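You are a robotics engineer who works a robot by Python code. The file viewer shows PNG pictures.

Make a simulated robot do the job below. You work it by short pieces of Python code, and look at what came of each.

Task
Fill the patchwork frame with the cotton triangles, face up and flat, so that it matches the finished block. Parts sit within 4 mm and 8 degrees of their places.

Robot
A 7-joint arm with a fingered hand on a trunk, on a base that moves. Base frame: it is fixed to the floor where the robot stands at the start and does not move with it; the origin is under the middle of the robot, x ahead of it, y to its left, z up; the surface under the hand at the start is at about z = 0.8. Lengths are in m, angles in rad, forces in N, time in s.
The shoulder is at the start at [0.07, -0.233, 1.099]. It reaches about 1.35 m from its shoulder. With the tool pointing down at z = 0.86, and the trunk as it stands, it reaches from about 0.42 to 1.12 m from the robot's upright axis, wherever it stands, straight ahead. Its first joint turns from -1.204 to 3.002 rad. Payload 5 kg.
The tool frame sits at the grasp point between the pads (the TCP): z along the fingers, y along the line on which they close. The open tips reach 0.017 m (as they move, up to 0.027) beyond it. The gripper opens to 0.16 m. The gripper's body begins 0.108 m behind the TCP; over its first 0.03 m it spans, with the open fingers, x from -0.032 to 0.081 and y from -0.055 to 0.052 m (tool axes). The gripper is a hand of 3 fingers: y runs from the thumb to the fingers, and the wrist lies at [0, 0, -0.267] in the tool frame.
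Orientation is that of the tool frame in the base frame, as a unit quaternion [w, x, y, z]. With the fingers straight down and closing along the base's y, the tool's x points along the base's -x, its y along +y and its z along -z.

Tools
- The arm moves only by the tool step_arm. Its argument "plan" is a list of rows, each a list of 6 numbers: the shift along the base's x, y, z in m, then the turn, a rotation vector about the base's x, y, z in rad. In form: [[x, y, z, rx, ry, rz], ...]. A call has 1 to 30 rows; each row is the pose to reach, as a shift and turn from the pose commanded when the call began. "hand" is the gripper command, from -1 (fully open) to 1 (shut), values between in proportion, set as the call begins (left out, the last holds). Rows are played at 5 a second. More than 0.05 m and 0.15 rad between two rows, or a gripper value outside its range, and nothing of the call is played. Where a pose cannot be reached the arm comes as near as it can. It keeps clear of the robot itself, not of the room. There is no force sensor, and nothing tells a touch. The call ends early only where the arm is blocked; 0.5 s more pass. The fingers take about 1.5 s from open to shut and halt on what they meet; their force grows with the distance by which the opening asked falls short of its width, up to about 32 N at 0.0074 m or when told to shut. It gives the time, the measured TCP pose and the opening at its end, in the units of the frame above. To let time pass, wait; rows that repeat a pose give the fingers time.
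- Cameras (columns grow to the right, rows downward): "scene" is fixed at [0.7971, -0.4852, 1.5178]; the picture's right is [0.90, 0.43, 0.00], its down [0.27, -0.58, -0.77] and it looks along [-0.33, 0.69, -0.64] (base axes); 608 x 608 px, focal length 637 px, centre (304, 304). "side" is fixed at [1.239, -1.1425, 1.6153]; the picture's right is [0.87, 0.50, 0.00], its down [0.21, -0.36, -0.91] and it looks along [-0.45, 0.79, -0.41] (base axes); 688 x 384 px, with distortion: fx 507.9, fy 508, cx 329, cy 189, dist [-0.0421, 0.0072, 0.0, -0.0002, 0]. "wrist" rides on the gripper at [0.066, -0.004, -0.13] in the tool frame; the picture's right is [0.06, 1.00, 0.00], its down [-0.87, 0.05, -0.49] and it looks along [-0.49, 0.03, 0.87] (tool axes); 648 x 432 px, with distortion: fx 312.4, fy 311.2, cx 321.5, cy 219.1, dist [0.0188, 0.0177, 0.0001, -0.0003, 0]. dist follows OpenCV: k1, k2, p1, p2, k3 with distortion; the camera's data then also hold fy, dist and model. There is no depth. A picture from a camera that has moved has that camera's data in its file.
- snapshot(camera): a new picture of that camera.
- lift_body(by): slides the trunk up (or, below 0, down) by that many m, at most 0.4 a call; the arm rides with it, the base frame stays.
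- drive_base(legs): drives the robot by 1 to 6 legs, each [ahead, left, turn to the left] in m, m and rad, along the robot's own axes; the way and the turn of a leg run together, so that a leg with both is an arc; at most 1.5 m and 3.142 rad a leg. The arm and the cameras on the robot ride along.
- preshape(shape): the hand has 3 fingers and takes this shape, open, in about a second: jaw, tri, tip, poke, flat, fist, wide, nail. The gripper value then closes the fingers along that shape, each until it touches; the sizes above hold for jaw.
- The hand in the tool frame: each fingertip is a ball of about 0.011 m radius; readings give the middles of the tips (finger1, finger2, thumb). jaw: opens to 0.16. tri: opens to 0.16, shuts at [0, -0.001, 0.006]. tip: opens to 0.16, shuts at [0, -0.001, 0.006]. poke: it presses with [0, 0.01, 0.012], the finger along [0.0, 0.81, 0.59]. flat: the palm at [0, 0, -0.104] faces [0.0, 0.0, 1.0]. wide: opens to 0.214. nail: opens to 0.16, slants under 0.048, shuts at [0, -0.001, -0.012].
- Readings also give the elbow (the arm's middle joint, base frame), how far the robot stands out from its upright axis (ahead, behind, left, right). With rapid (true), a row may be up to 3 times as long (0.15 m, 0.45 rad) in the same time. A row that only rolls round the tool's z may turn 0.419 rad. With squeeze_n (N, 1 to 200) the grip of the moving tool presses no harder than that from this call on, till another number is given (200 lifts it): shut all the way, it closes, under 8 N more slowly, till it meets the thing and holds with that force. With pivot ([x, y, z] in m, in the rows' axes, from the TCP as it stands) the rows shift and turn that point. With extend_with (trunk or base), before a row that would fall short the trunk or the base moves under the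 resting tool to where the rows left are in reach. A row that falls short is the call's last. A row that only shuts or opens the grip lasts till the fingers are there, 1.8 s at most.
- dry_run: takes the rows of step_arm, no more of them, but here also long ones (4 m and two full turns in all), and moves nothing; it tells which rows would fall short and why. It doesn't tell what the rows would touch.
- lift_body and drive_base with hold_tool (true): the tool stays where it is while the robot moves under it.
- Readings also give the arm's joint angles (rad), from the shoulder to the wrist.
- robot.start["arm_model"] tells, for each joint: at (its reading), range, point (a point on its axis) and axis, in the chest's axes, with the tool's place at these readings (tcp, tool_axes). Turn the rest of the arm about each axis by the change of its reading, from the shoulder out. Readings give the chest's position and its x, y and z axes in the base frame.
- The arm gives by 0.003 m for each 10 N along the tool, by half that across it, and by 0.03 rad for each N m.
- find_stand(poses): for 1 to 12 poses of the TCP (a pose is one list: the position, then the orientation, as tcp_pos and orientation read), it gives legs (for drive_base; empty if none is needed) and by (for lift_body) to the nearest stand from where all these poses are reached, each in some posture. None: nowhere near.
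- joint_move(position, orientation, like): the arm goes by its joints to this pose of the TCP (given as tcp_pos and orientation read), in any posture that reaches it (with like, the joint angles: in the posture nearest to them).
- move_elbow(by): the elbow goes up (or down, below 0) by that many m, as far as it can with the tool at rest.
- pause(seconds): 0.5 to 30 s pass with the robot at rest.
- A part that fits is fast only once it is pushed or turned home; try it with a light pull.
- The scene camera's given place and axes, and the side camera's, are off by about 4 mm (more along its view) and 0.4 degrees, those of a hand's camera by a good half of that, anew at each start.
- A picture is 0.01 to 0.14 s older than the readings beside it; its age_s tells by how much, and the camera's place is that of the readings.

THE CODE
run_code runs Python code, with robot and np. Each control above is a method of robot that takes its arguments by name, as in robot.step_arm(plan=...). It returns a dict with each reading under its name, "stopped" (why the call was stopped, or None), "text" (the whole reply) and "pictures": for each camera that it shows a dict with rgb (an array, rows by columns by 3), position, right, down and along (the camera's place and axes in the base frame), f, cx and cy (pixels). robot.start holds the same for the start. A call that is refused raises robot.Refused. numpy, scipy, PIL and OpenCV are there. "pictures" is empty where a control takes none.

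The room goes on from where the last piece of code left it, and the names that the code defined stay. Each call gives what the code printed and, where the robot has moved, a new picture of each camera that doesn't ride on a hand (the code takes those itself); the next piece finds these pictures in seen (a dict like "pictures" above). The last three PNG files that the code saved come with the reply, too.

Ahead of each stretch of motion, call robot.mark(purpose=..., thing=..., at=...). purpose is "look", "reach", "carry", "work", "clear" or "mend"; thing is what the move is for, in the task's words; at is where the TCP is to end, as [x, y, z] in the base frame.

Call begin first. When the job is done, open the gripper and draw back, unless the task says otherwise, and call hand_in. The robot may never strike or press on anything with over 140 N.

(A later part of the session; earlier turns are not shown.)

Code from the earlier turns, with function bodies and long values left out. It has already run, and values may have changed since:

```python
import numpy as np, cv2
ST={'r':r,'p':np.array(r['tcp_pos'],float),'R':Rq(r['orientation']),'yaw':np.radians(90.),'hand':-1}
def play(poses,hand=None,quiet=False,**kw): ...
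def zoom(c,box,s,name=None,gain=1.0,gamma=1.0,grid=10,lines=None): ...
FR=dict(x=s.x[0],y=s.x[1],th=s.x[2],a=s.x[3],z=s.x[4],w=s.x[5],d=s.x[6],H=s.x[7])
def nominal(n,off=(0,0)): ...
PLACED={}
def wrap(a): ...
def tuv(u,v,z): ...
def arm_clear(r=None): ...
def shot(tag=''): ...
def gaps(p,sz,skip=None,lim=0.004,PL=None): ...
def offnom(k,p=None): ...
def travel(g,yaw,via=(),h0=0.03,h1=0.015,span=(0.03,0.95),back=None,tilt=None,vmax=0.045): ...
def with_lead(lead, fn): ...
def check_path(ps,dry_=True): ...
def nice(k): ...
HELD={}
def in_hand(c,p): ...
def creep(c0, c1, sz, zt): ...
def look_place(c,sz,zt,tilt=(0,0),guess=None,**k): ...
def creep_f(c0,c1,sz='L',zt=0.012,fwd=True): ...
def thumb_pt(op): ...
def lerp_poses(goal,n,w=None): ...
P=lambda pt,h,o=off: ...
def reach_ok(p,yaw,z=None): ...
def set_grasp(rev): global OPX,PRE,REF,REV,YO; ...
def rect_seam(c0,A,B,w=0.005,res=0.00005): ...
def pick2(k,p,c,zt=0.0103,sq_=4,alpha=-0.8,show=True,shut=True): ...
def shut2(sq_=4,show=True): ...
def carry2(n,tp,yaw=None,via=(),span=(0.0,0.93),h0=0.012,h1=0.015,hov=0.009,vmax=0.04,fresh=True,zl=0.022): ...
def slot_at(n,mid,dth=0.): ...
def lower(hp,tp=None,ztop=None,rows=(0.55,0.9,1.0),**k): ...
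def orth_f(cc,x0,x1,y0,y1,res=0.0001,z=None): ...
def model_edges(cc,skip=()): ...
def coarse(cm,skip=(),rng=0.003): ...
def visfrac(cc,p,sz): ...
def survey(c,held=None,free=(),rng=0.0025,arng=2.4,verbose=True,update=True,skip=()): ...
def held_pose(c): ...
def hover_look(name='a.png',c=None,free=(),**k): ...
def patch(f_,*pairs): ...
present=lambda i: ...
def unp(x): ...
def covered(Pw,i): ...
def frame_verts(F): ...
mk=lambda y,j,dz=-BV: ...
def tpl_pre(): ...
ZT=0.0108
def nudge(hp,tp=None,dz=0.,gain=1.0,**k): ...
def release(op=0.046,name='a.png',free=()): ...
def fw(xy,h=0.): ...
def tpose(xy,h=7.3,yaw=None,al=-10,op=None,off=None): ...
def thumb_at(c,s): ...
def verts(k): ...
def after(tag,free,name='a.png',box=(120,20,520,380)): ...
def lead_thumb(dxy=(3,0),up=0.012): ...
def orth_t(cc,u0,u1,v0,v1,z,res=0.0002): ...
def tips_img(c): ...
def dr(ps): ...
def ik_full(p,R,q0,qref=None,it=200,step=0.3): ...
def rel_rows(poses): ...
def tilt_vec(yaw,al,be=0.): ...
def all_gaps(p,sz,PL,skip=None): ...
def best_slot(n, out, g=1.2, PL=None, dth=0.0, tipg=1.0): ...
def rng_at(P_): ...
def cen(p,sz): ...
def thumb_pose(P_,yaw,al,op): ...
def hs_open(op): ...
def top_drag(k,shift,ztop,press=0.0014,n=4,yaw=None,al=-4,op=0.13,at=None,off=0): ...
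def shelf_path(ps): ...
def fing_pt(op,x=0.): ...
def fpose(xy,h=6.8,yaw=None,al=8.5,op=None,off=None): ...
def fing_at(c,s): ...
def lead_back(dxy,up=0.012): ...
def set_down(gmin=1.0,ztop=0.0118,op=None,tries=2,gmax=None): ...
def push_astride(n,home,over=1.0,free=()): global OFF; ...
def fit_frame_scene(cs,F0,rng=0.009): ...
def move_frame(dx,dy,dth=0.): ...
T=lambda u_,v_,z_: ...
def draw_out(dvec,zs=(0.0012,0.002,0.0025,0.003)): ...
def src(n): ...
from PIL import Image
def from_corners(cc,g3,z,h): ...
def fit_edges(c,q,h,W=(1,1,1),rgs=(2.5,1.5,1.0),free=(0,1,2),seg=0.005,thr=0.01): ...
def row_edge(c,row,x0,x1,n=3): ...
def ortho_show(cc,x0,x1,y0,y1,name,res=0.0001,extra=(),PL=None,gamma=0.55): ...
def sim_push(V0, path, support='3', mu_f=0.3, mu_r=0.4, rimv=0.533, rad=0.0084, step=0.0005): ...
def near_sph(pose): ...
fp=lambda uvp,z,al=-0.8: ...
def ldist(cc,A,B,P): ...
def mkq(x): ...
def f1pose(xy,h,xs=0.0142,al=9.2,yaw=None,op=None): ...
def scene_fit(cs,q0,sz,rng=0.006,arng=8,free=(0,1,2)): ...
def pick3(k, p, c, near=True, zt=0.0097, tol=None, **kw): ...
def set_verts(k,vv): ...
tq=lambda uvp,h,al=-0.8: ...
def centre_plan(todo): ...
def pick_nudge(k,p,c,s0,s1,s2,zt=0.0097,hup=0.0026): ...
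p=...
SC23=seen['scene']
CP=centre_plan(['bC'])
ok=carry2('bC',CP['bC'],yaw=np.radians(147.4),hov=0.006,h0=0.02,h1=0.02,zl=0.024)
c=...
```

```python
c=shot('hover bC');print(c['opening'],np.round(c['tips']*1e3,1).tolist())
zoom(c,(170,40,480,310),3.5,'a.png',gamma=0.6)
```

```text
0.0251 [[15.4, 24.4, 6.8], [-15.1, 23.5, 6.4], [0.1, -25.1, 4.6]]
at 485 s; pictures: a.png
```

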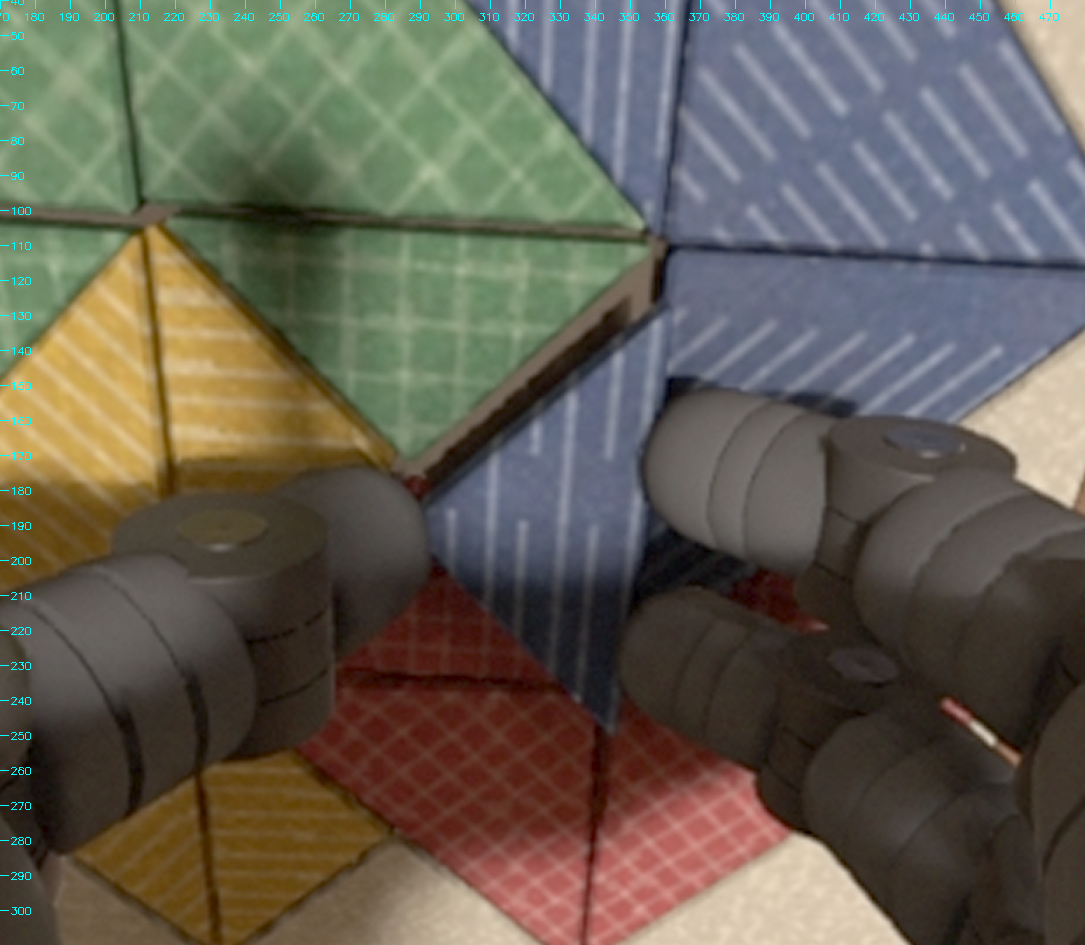

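```python
print(creep(HELD['shut'],c,'S',ZT))
c,s,hp=hover_look(c=c)
```

```text
(array([-0.27, -0.27,  1.45]), 0.07)
view [-0.3  0.9 -1.3] [-0.1  0.8  2.2] rms 0.47 seen 16 | 
held ncc 0.81 in tool [ 2.  15.4] edge-tex [0.3 0.1] gaps {'rTL': 1.5, 'rLf': 1.77, 'bL': 1.49, 'rT': 2.65, 'rC': 1.07, 'gC': 3.11, 'yC': 3.88} | off target (frame x,y) [-0.42  1.38] 0.08° top over rim 18.0 cmd z 0.8428
at 485 s; pictures: a.png
```

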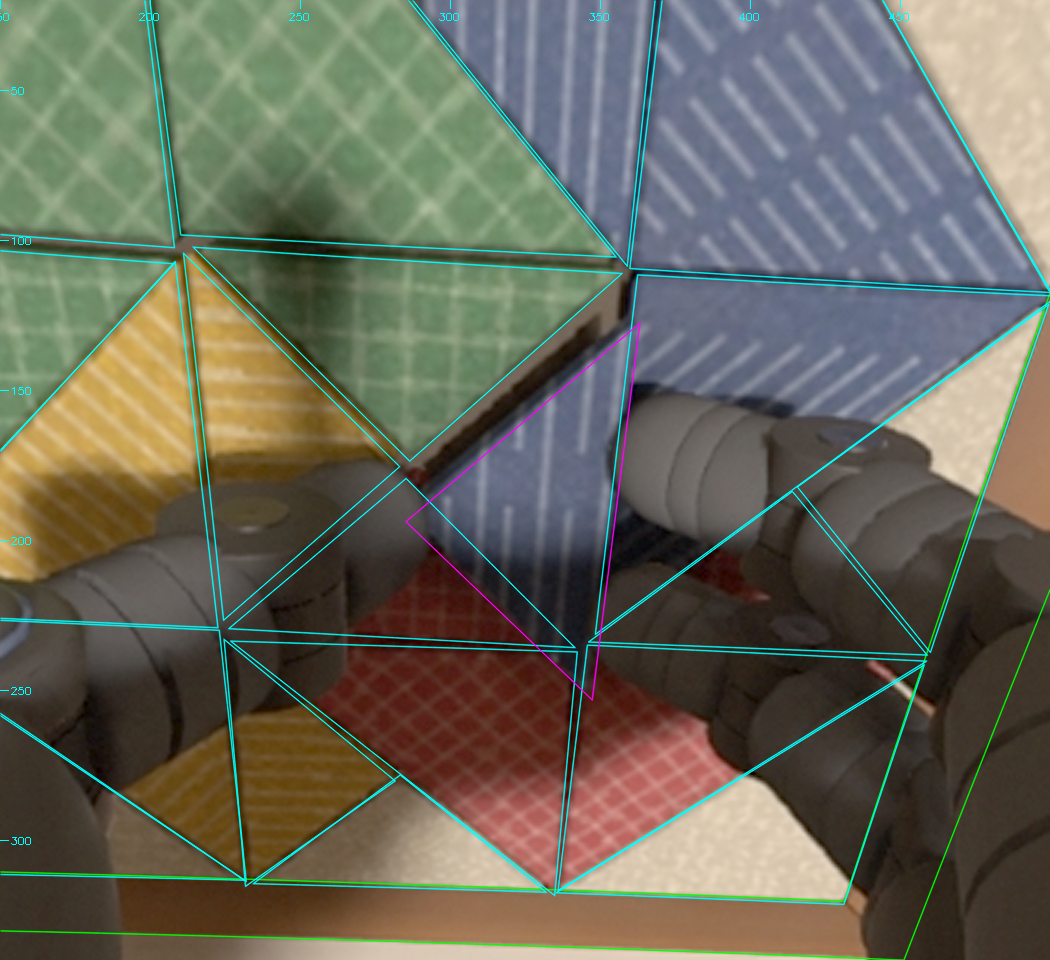

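```python
HELD['ztu']=ZT+0.001
c,s,hp=hover_look(c=c,name=None)
c,s=set_down(gmin=1.1,ztop=0.0108,op=0.038,gmax=0.9)
```

```text
view [-0.4  0.9 -1.3] [-0.2  0.7  2.1] rms 0.43 seen 16 | 
held ncc 0.81 in tool [ 1.5 15.4] edge-tex [ 0.3 -0.1] gaps {'rTL': 1.2, 'rLf': 1.71, 'bL': 1.36, 'rT': 2.27, 'rC': 0.87, 'gC': 3.44} | off target (frame x,y) [-0.51  1.79] 0.03° top over rim 17.0 cmd z 0.8428
opening 0.0251 t 486.4
view [ 1.1  0.4 -0.1] [0.5 0.4 0.5] rms 0.47 seen 17 | rC moved(-0.0,0.2,0.6°) v0.25 n0.86; yC moved(-0.3,-0.0,0.9°) v0.33 n0.81
held ncc 0.81 in tool [ 1.6 15.4] edge-tex [ 0.2 -0.3] gaps {'rTL': 3.9, 'bBL': 3.24, 'rLf': 2.82, 'bL': 1.55, 'rC': 2.89, 'gC': 1.13, 'yC': 3.2} | off target (frame x,y) [-0.25 -1.28] -0.01° top over rim 10.6 cmd z 0.8367
opening 0.0251 t 486.9
view [-0.7  0.6 -1.3] [0.7 0.5 2.3] rms 0.44 seen 16 | 
held ncc 0.81 in tool [ 1.6 15.4] edge-tex [ 0.9 -0.7] gaps {'rTL': 3.46, 'rLf': 3.19, 'bL': 2.63, 'rT': 3.79, 'rC': 1.31, 'gC': 1.24, 'yC': 2.25} | off target (frame x,y) [ 0.76 -0.08] 0.02° top over rim 11.2 cmd z 0.8368
view [-0.6  0.6 -1.3] [0.8 0.6 2.4] rms 0.43 seen 18 | *bC moved(-0.2,-0.3,-0.3°) v1.00 n0.81
   bC off nominal [-0.2  0. ] -0.3° {'rTL': 3.65, 'rLf': 3.25, 'bL': 2.26, 'rC': 1.72, 'gC': 1.08, 'yC': 2.38}
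opening 0.0378 t 488.2 landed - aimed (tool x,y) [0.32 0.2 ] -0.32° ncc 0.81 | 6dof ncc 0.81 corner heights [-0. -0.  0.]
  same camera: [0.4  0.18] [[-0.8, -0.1], [-34.6, 34.1], [-35.0, -33.9]] off [0.1 1.2 0. ]
at 488 s; pictures: scene, side, a.png
```

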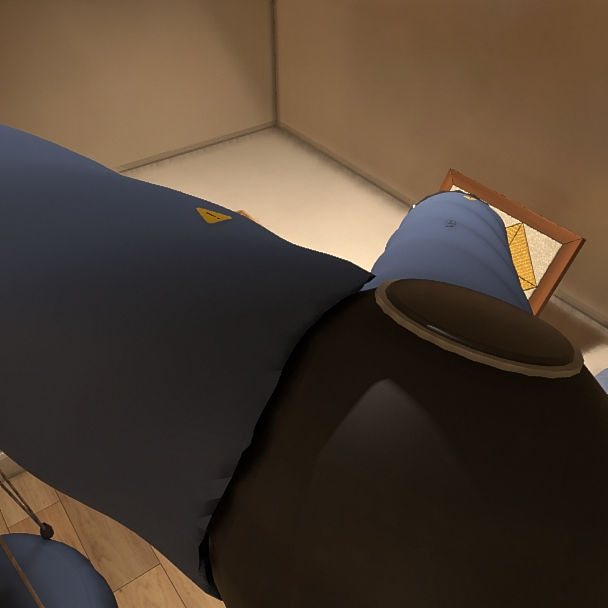

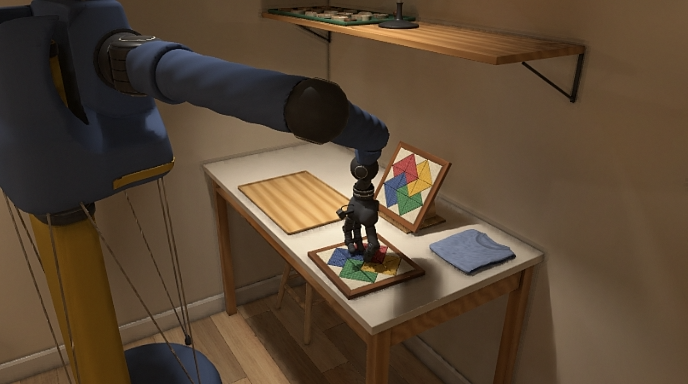

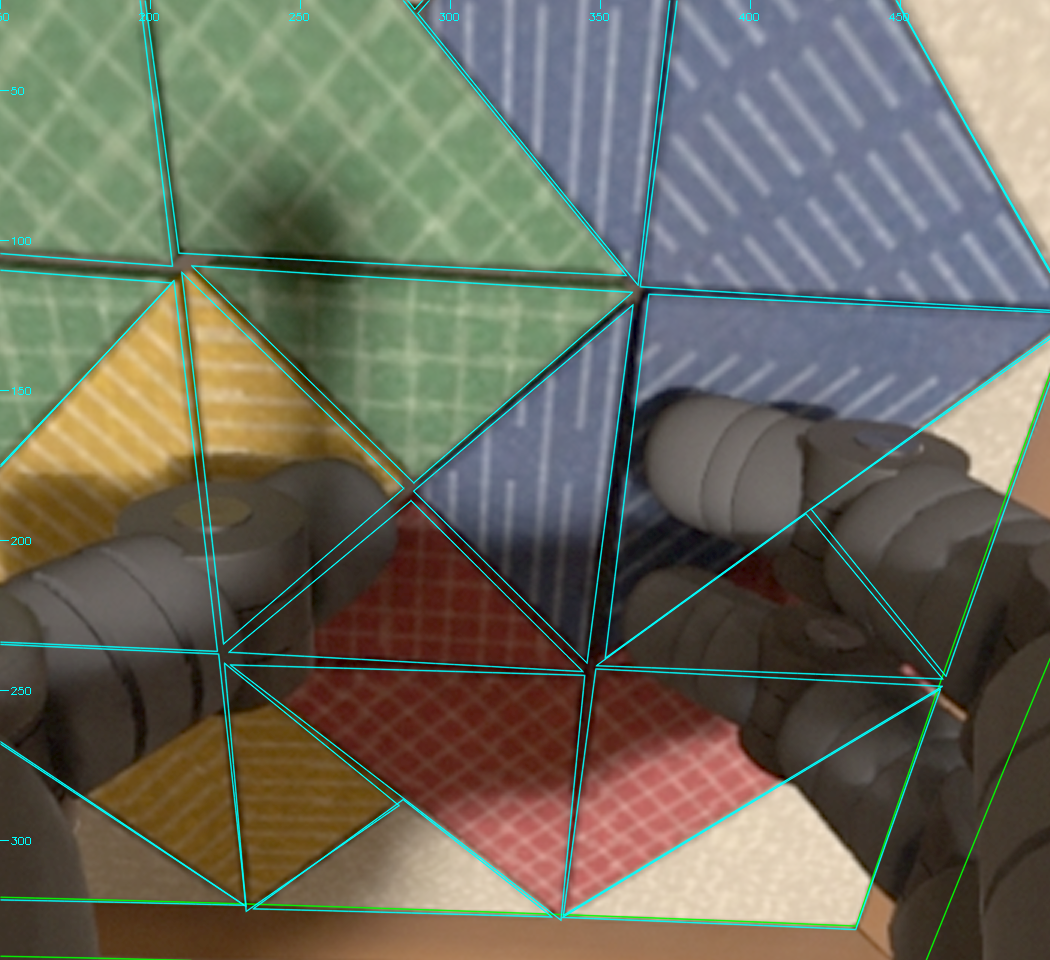

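```python
zoom(c,(260,90,400,260),6,'a.png',gamma=0.5)
for k in PLACED: print(k, offnom(k))
print(len(PLACED))
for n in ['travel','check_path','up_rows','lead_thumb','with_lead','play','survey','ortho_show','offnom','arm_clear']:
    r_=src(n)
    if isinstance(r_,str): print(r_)
print(FR)
```

```text
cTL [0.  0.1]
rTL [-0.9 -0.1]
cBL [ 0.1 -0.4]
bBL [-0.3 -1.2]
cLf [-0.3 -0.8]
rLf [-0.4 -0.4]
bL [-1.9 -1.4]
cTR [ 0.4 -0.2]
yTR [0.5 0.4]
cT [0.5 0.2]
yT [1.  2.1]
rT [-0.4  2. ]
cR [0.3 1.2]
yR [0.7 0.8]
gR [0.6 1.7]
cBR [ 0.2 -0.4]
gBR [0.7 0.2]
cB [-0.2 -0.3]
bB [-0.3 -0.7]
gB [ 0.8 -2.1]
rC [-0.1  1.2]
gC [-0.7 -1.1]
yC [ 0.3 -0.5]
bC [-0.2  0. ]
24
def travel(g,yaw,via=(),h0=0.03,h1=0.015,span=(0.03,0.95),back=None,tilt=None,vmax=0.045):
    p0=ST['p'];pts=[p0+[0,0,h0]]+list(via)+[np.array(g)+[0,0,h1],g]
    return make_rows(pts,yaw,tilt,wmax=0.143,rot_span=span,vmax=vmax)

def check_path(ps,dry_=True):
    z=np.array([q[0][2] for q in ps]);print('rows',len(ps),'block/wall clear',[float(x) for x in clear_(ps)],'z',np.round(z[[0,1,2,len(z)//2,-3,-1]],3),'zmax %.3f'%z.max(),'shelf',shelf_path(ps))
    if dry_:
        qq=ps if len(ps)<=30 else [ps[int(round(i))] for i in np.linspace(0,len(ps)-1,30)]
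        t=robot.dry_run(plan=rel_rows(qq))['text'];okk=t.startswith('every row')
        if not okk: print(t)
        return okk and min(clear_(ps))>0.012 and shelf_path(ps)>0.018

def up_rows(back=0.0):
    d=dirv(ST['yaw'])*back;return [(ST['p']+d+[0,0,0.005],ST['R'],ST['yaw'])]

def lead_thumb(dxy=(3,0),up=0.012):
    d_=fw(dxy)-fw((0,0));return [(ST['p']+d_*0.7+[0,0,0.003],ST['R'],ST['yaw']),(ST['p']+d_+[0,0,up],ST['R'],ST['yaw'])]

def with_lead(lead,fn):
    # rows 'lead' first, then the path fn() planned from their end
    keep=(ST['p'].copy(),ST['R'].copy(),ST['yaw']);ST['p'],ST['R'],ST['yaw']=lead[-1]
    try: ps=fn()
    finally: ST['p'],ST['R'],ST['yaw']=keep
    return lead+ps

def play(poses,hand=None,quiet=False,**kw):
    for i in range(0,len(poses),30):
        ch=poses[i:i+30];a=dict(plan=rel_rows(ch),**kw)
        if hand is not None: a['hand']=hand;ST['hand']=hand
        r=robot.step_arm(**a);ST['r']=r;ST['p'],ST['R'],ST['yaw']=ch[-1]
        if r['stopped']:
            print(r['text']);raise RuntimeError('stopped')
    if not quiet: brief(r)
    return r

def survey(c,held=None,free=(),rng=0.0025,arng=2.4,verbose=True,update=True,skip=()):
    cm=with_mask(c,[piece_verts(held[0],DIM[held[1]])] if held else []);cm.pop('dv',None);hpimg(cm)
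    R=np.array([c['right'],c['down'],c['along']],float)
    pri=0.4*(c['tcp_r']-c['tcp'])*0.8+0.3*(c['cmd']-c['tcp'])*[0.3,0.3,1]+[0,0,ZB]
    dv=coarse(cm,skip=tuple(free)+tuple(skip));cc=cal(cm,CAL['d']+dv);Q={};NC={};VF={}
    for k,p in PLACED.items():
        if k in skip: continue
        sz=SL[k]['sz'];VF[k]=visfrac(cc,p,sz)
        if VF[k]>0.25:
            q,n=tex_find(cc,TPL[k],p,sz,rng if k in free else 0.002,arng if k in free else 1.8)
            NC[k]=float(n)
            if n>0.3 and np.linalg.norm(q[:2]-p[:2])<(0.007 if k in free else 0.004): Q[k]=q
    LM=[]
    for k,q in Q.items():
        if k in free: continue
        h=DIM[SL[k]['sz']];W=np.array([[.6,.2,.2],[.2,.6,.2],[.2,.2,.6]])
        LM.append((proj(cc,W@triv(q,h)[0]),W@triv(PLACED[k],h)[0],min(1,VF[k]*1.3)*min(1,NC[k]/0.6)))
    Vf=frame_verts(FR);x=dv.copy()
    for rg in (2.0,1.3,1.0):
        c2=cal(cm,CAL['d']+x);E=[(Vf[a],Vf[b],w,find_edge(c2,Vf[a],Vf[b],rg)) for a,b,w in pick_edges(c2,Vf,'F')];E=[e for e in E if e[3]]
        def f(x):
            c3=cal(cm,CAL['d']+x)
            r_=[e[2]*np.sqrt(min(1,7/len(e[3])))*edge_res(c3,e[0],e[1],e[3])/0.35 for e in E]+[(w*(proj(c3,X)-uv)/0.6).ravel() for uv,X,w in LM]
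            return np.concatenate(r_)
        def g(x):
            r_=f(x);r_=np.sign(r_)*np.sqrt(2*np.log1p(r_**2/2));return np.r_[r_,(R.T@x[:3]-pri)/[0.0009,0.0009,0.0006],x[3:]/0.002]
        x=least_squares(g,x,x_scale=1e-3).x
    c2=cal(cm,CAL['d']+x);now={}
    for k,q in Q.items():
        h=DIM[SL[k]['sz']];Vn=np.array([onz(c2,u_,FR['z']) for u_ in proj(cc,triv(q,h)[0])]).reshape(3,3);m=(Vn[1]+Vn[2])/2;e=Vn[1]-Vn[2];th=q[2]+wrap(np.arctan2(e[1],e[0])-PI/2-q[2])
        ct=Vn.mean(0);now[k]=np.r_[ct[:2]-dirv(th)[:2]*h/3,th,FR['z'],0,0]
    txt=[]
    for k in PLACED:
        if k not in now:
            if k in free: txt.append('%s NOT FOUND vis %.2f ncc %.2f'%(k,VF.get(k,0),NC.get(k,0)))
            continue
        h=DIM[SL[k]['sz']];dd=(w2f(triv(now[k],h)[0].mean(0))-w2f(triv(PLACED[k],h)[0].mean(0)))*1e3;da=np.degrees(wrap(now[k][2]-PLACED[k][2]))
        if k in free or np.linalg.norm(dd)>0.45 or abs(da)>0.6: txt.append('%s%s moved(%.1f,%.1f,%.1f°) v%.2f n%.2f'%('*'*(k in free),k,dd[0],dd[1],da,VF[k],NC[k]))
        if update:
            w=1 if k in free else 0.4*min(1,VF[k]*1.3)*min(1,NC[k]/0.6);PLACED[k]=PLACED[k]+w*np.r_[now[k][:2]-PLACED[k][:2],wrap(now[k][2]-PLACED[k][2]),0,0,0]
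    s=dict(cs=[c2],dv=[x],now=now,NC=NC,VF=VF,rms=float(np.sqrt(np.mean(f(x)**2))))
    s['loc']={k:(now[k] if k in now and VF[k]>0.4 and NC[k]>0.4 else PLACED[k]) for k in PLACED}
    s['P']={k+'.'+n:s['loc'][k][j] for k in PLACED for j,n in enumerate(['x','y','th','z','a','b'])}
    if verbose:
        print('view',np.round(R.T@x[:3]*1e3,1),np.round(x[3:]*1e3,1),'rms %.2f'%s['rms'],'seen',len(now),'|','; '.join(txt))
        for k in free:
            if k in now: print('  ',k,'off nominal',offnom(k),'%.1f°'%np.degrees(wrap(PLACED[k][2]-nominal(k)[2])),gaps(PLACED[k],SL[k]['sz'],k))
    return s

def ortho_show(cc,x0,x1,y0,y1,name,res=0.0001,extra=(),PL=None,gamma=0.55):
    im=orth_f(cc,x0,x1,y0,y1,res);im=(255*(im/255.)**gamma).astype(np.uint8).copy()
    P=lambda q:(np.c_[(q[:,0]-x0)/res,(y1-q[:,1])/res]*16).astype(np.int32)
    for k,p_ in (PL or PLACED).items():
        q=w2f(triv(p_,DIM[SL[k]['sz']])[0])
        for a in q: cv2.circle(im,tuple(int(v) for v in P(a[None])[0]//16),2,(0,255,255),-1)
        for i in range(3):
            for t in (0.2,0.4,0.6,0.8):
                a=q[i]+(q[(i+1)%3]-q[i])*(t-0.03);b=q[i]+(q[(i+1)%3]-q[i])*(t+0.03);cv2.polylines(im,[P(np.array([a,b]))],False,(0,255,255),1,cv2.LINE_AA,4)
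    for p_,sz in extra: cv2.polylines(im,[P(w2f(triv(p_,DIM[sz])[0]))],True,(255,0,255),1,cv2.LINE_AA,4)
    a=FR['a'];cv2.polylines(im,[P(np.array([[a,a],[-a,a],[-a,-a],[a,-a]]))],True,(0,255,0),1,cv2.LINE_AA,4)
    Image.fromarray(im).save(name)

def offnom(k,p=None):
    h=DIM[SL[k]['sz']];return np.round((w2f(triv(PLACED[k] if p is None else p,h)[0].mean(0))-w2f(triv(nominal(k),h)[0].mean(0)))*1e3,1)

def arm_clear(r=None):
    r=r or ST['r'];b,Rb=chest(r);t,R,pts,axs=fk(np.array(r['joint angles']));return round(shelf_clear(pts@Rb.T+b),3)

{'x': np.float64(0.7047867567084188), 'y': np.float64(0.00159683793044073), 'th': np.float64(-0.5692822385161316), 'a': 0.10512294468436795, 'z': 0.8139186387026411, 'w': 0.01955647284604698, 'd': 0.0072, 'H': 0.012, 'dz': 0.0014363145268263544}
at 488 s; pictures: a.png
```

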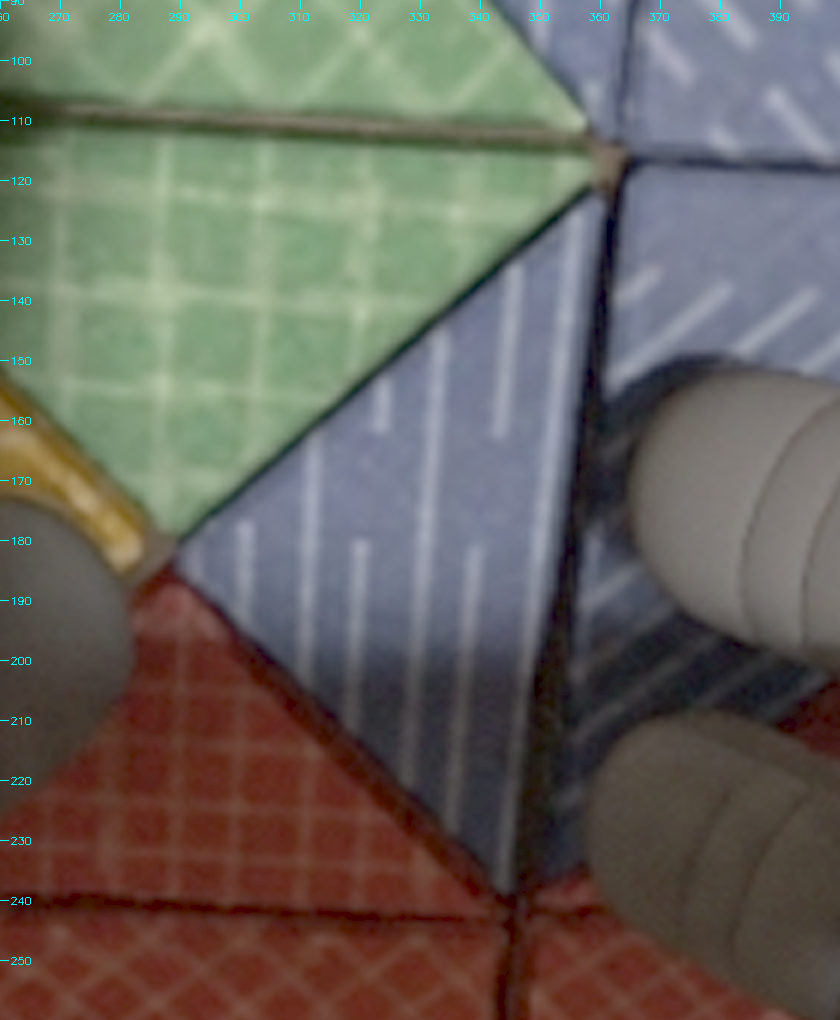

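```python
g=tuv(0.48,0.27,0.97);yw=ST['yaw']+np.radians(4)
lead=[(ST['p']+[0,0,z],ST['R'],ST['yaw']) for z in (0.006,0.018,0.034)]
ps=with_lead(lead,lambda:travel(g,yw,h0=0.02,h1=0.0,vmax=0.04))
if check_path(ps):
    robot.mark(purpose='clear',thing='patchwork frame',at=[float(x) for x in g])
    play(ps[:3],quiet=True);play(ps[3:],hand=-1)
    cF=shot('final');print(arm_clear())
    zoom(cF,(100,0,560,330),2.4,'a.png',gamma=0.7,grid=50)
```

```text
rows 9 block/wall clear [0.19, 0.46] z [0.843 0.855 0.871 0.91  0.947 0.97 ] zmax 0.970 shelf 0.18
t 491.1 tcp [0.5502, 0.0113, 0.97] err mm [-0.4 -1.7  0. ] mrad [ 3. -1. -3.] open 0.1601 q [ 1.69  1.42 -1.84  2.37 -1.45 -0.1   1.13] elb [0.84 0.06 1.39] 
0.203
at 491 s; pictures: scene, side, a.png
```

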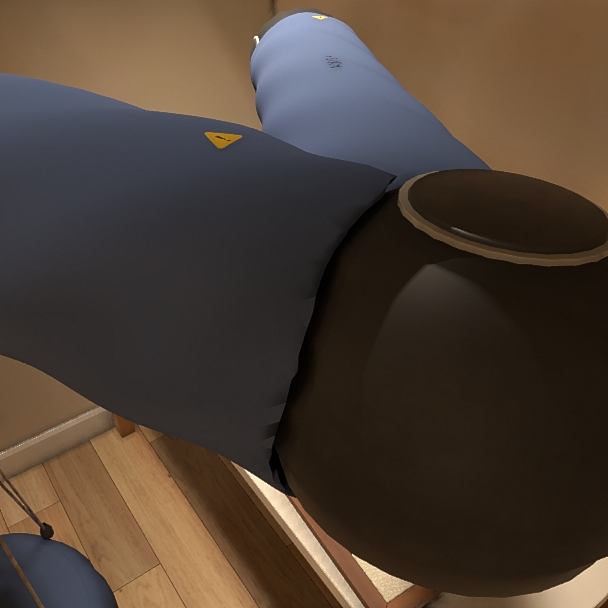

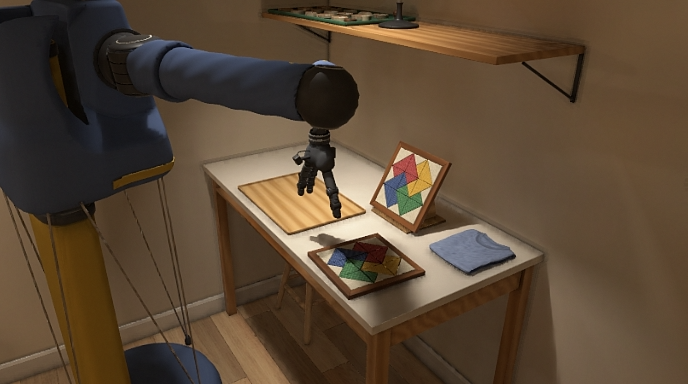

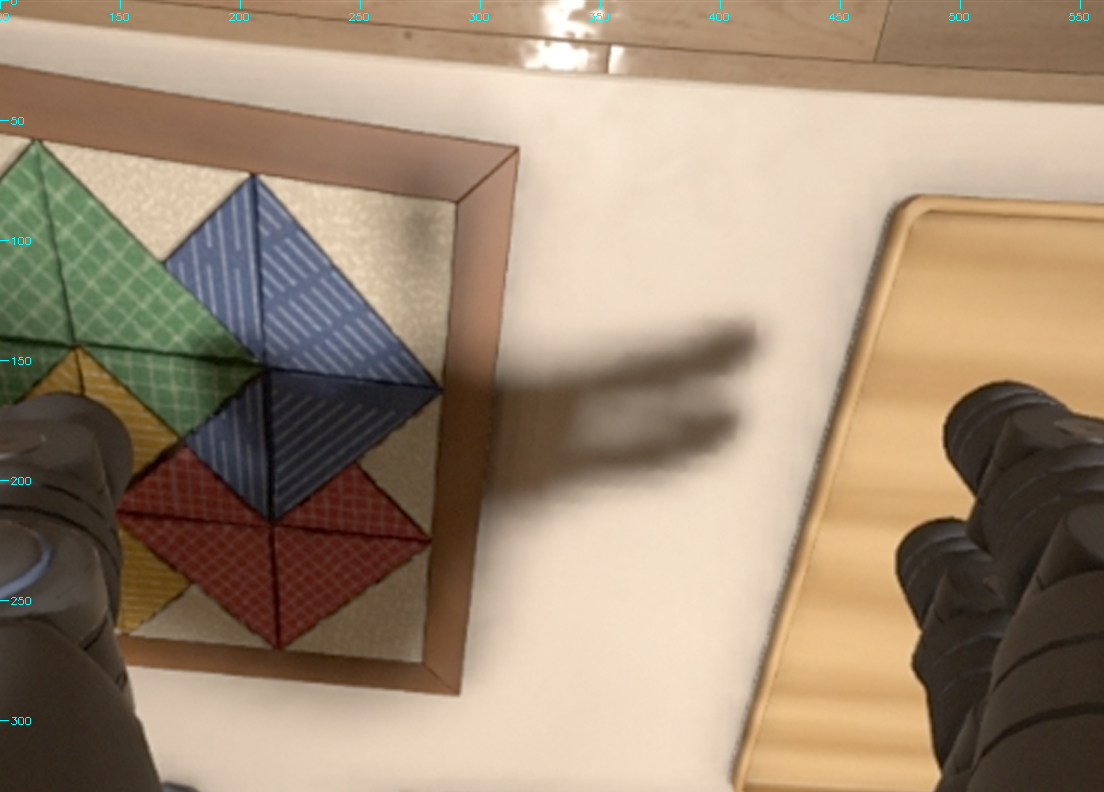

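```python
def rect(img,q,n=520):
    H=cv2.getPerspectiveTransform(np.float32(q),np.float32([[0,0],[n,0],[n,n],[0,n]]));return cv2.warpPerspective(img,H,(n,n),flags=cv2.INTER_CUBIC)
im=SC23['rgb']
A=rect(im,[[451,168],[585,239],[491,383],[383,302]])
B=rect(im,[[413,391],[543,520],[387,648],[268,467]])
sd=seen['side']['rgb']
C=rect(sd,[[378,234],[425,270],[348,295],[308,253]])
Image.fromarray(np.hstack([A,B,(255*(C/255.)**0.7).astype(np.uint8)])).save('a.png')
Image.fromarray(cv2.resize((255*(sd[130:310,290:470]/255.)**0.7).astype(np.uint8),None,fx=5,fy=5,interpolation=cv2.INTER_CUBIC)).save('b.png')
Image.fromarray(cv2.resize((255*(cF['rgb'][:330,:340]/255.)**0.7).astype(np.uint8),None,fx=3,fy=3,interpolation=cv2.INTER_CUBIC)).save('c.png')
d=np.array([np.linalg.norm(offnom(k)) for k in PLACED]);a=np.array([abs(np.degrees(wrap(PLACED[k][2]-nominal(k)[2]))) for k in PLACED]);print('max off mm',d.max(),'max deg',a.max())
```

```text
max off mm 2.360084744241189 max deg 1.1136676689347473
at 491 s; pictures: a.png, b.png, c.png
```

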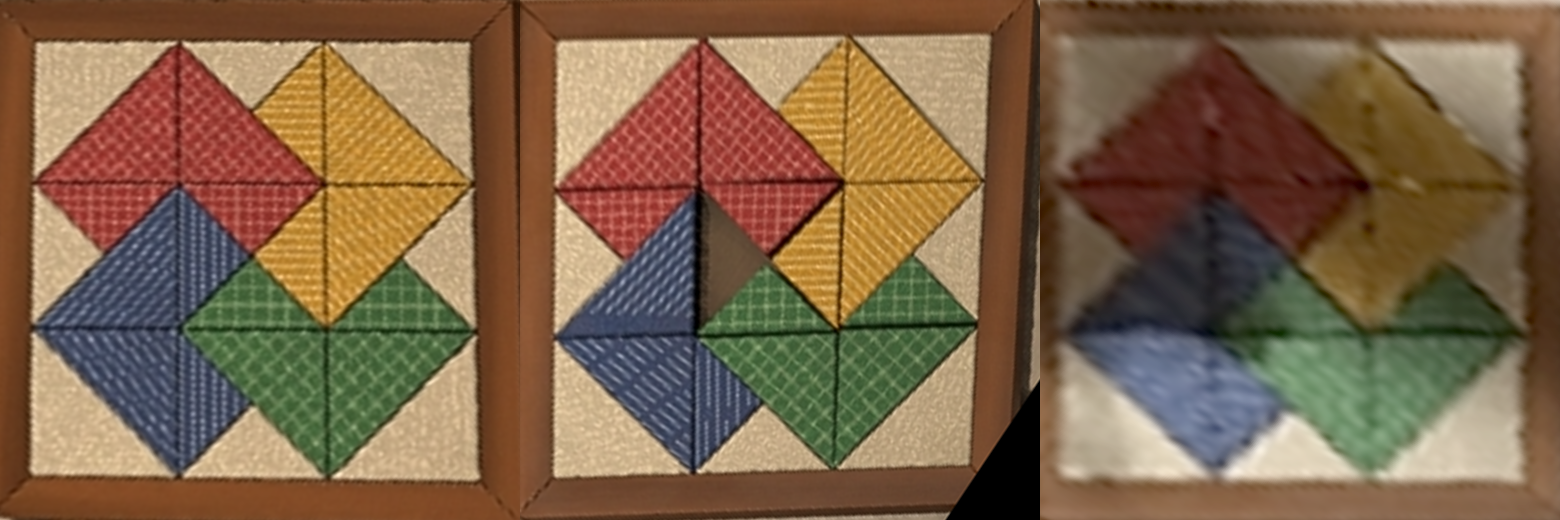

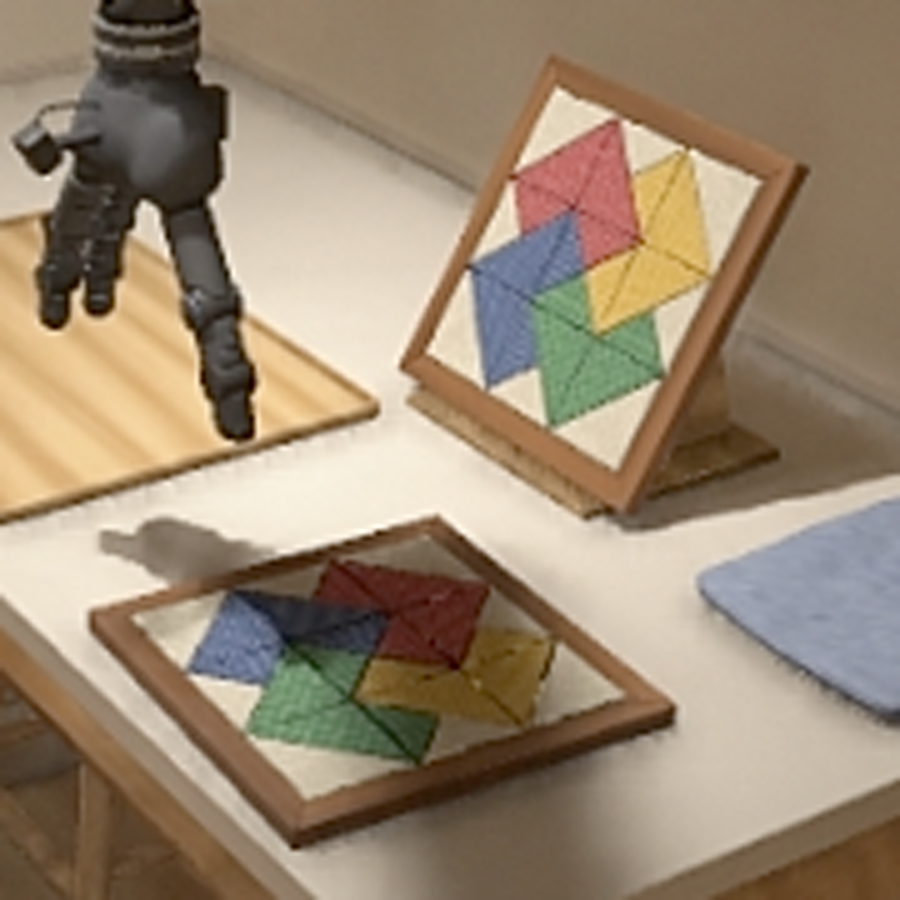

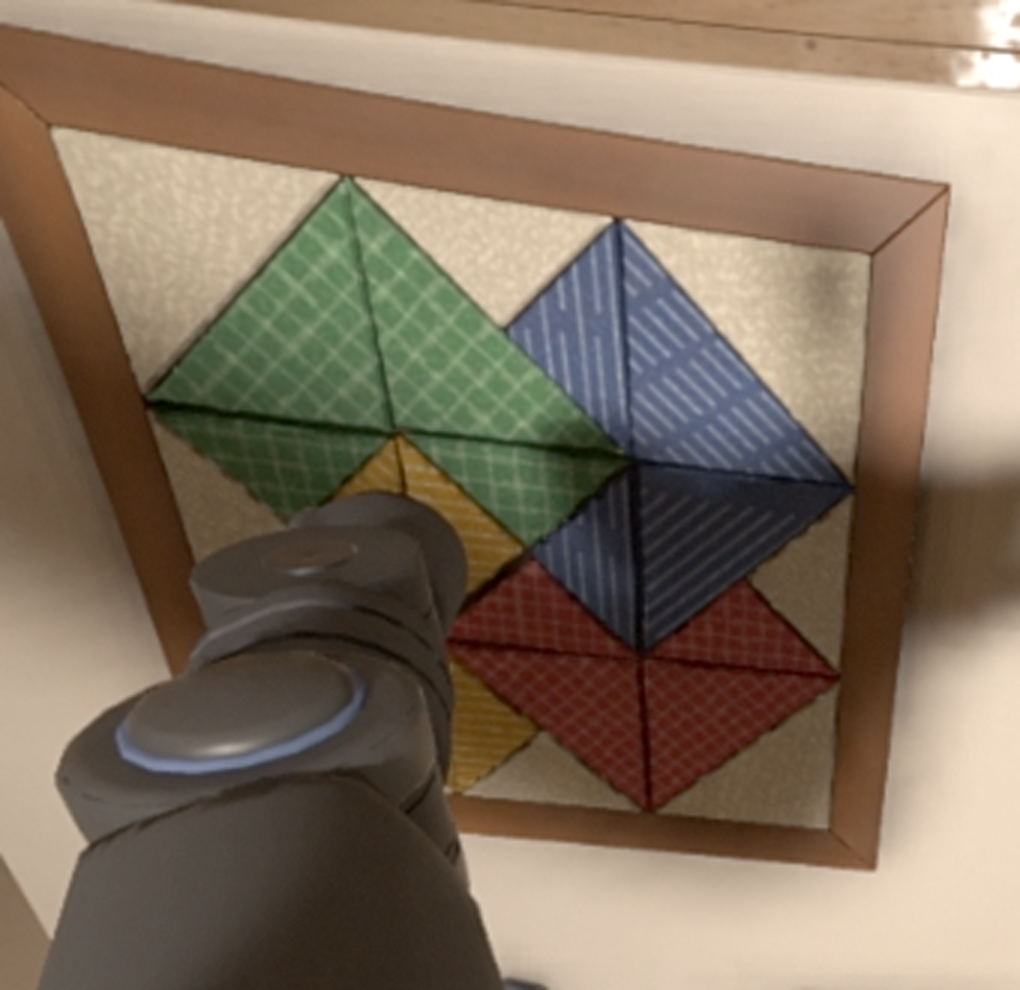

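Request:
hand_in()

```text
Handed in.
```

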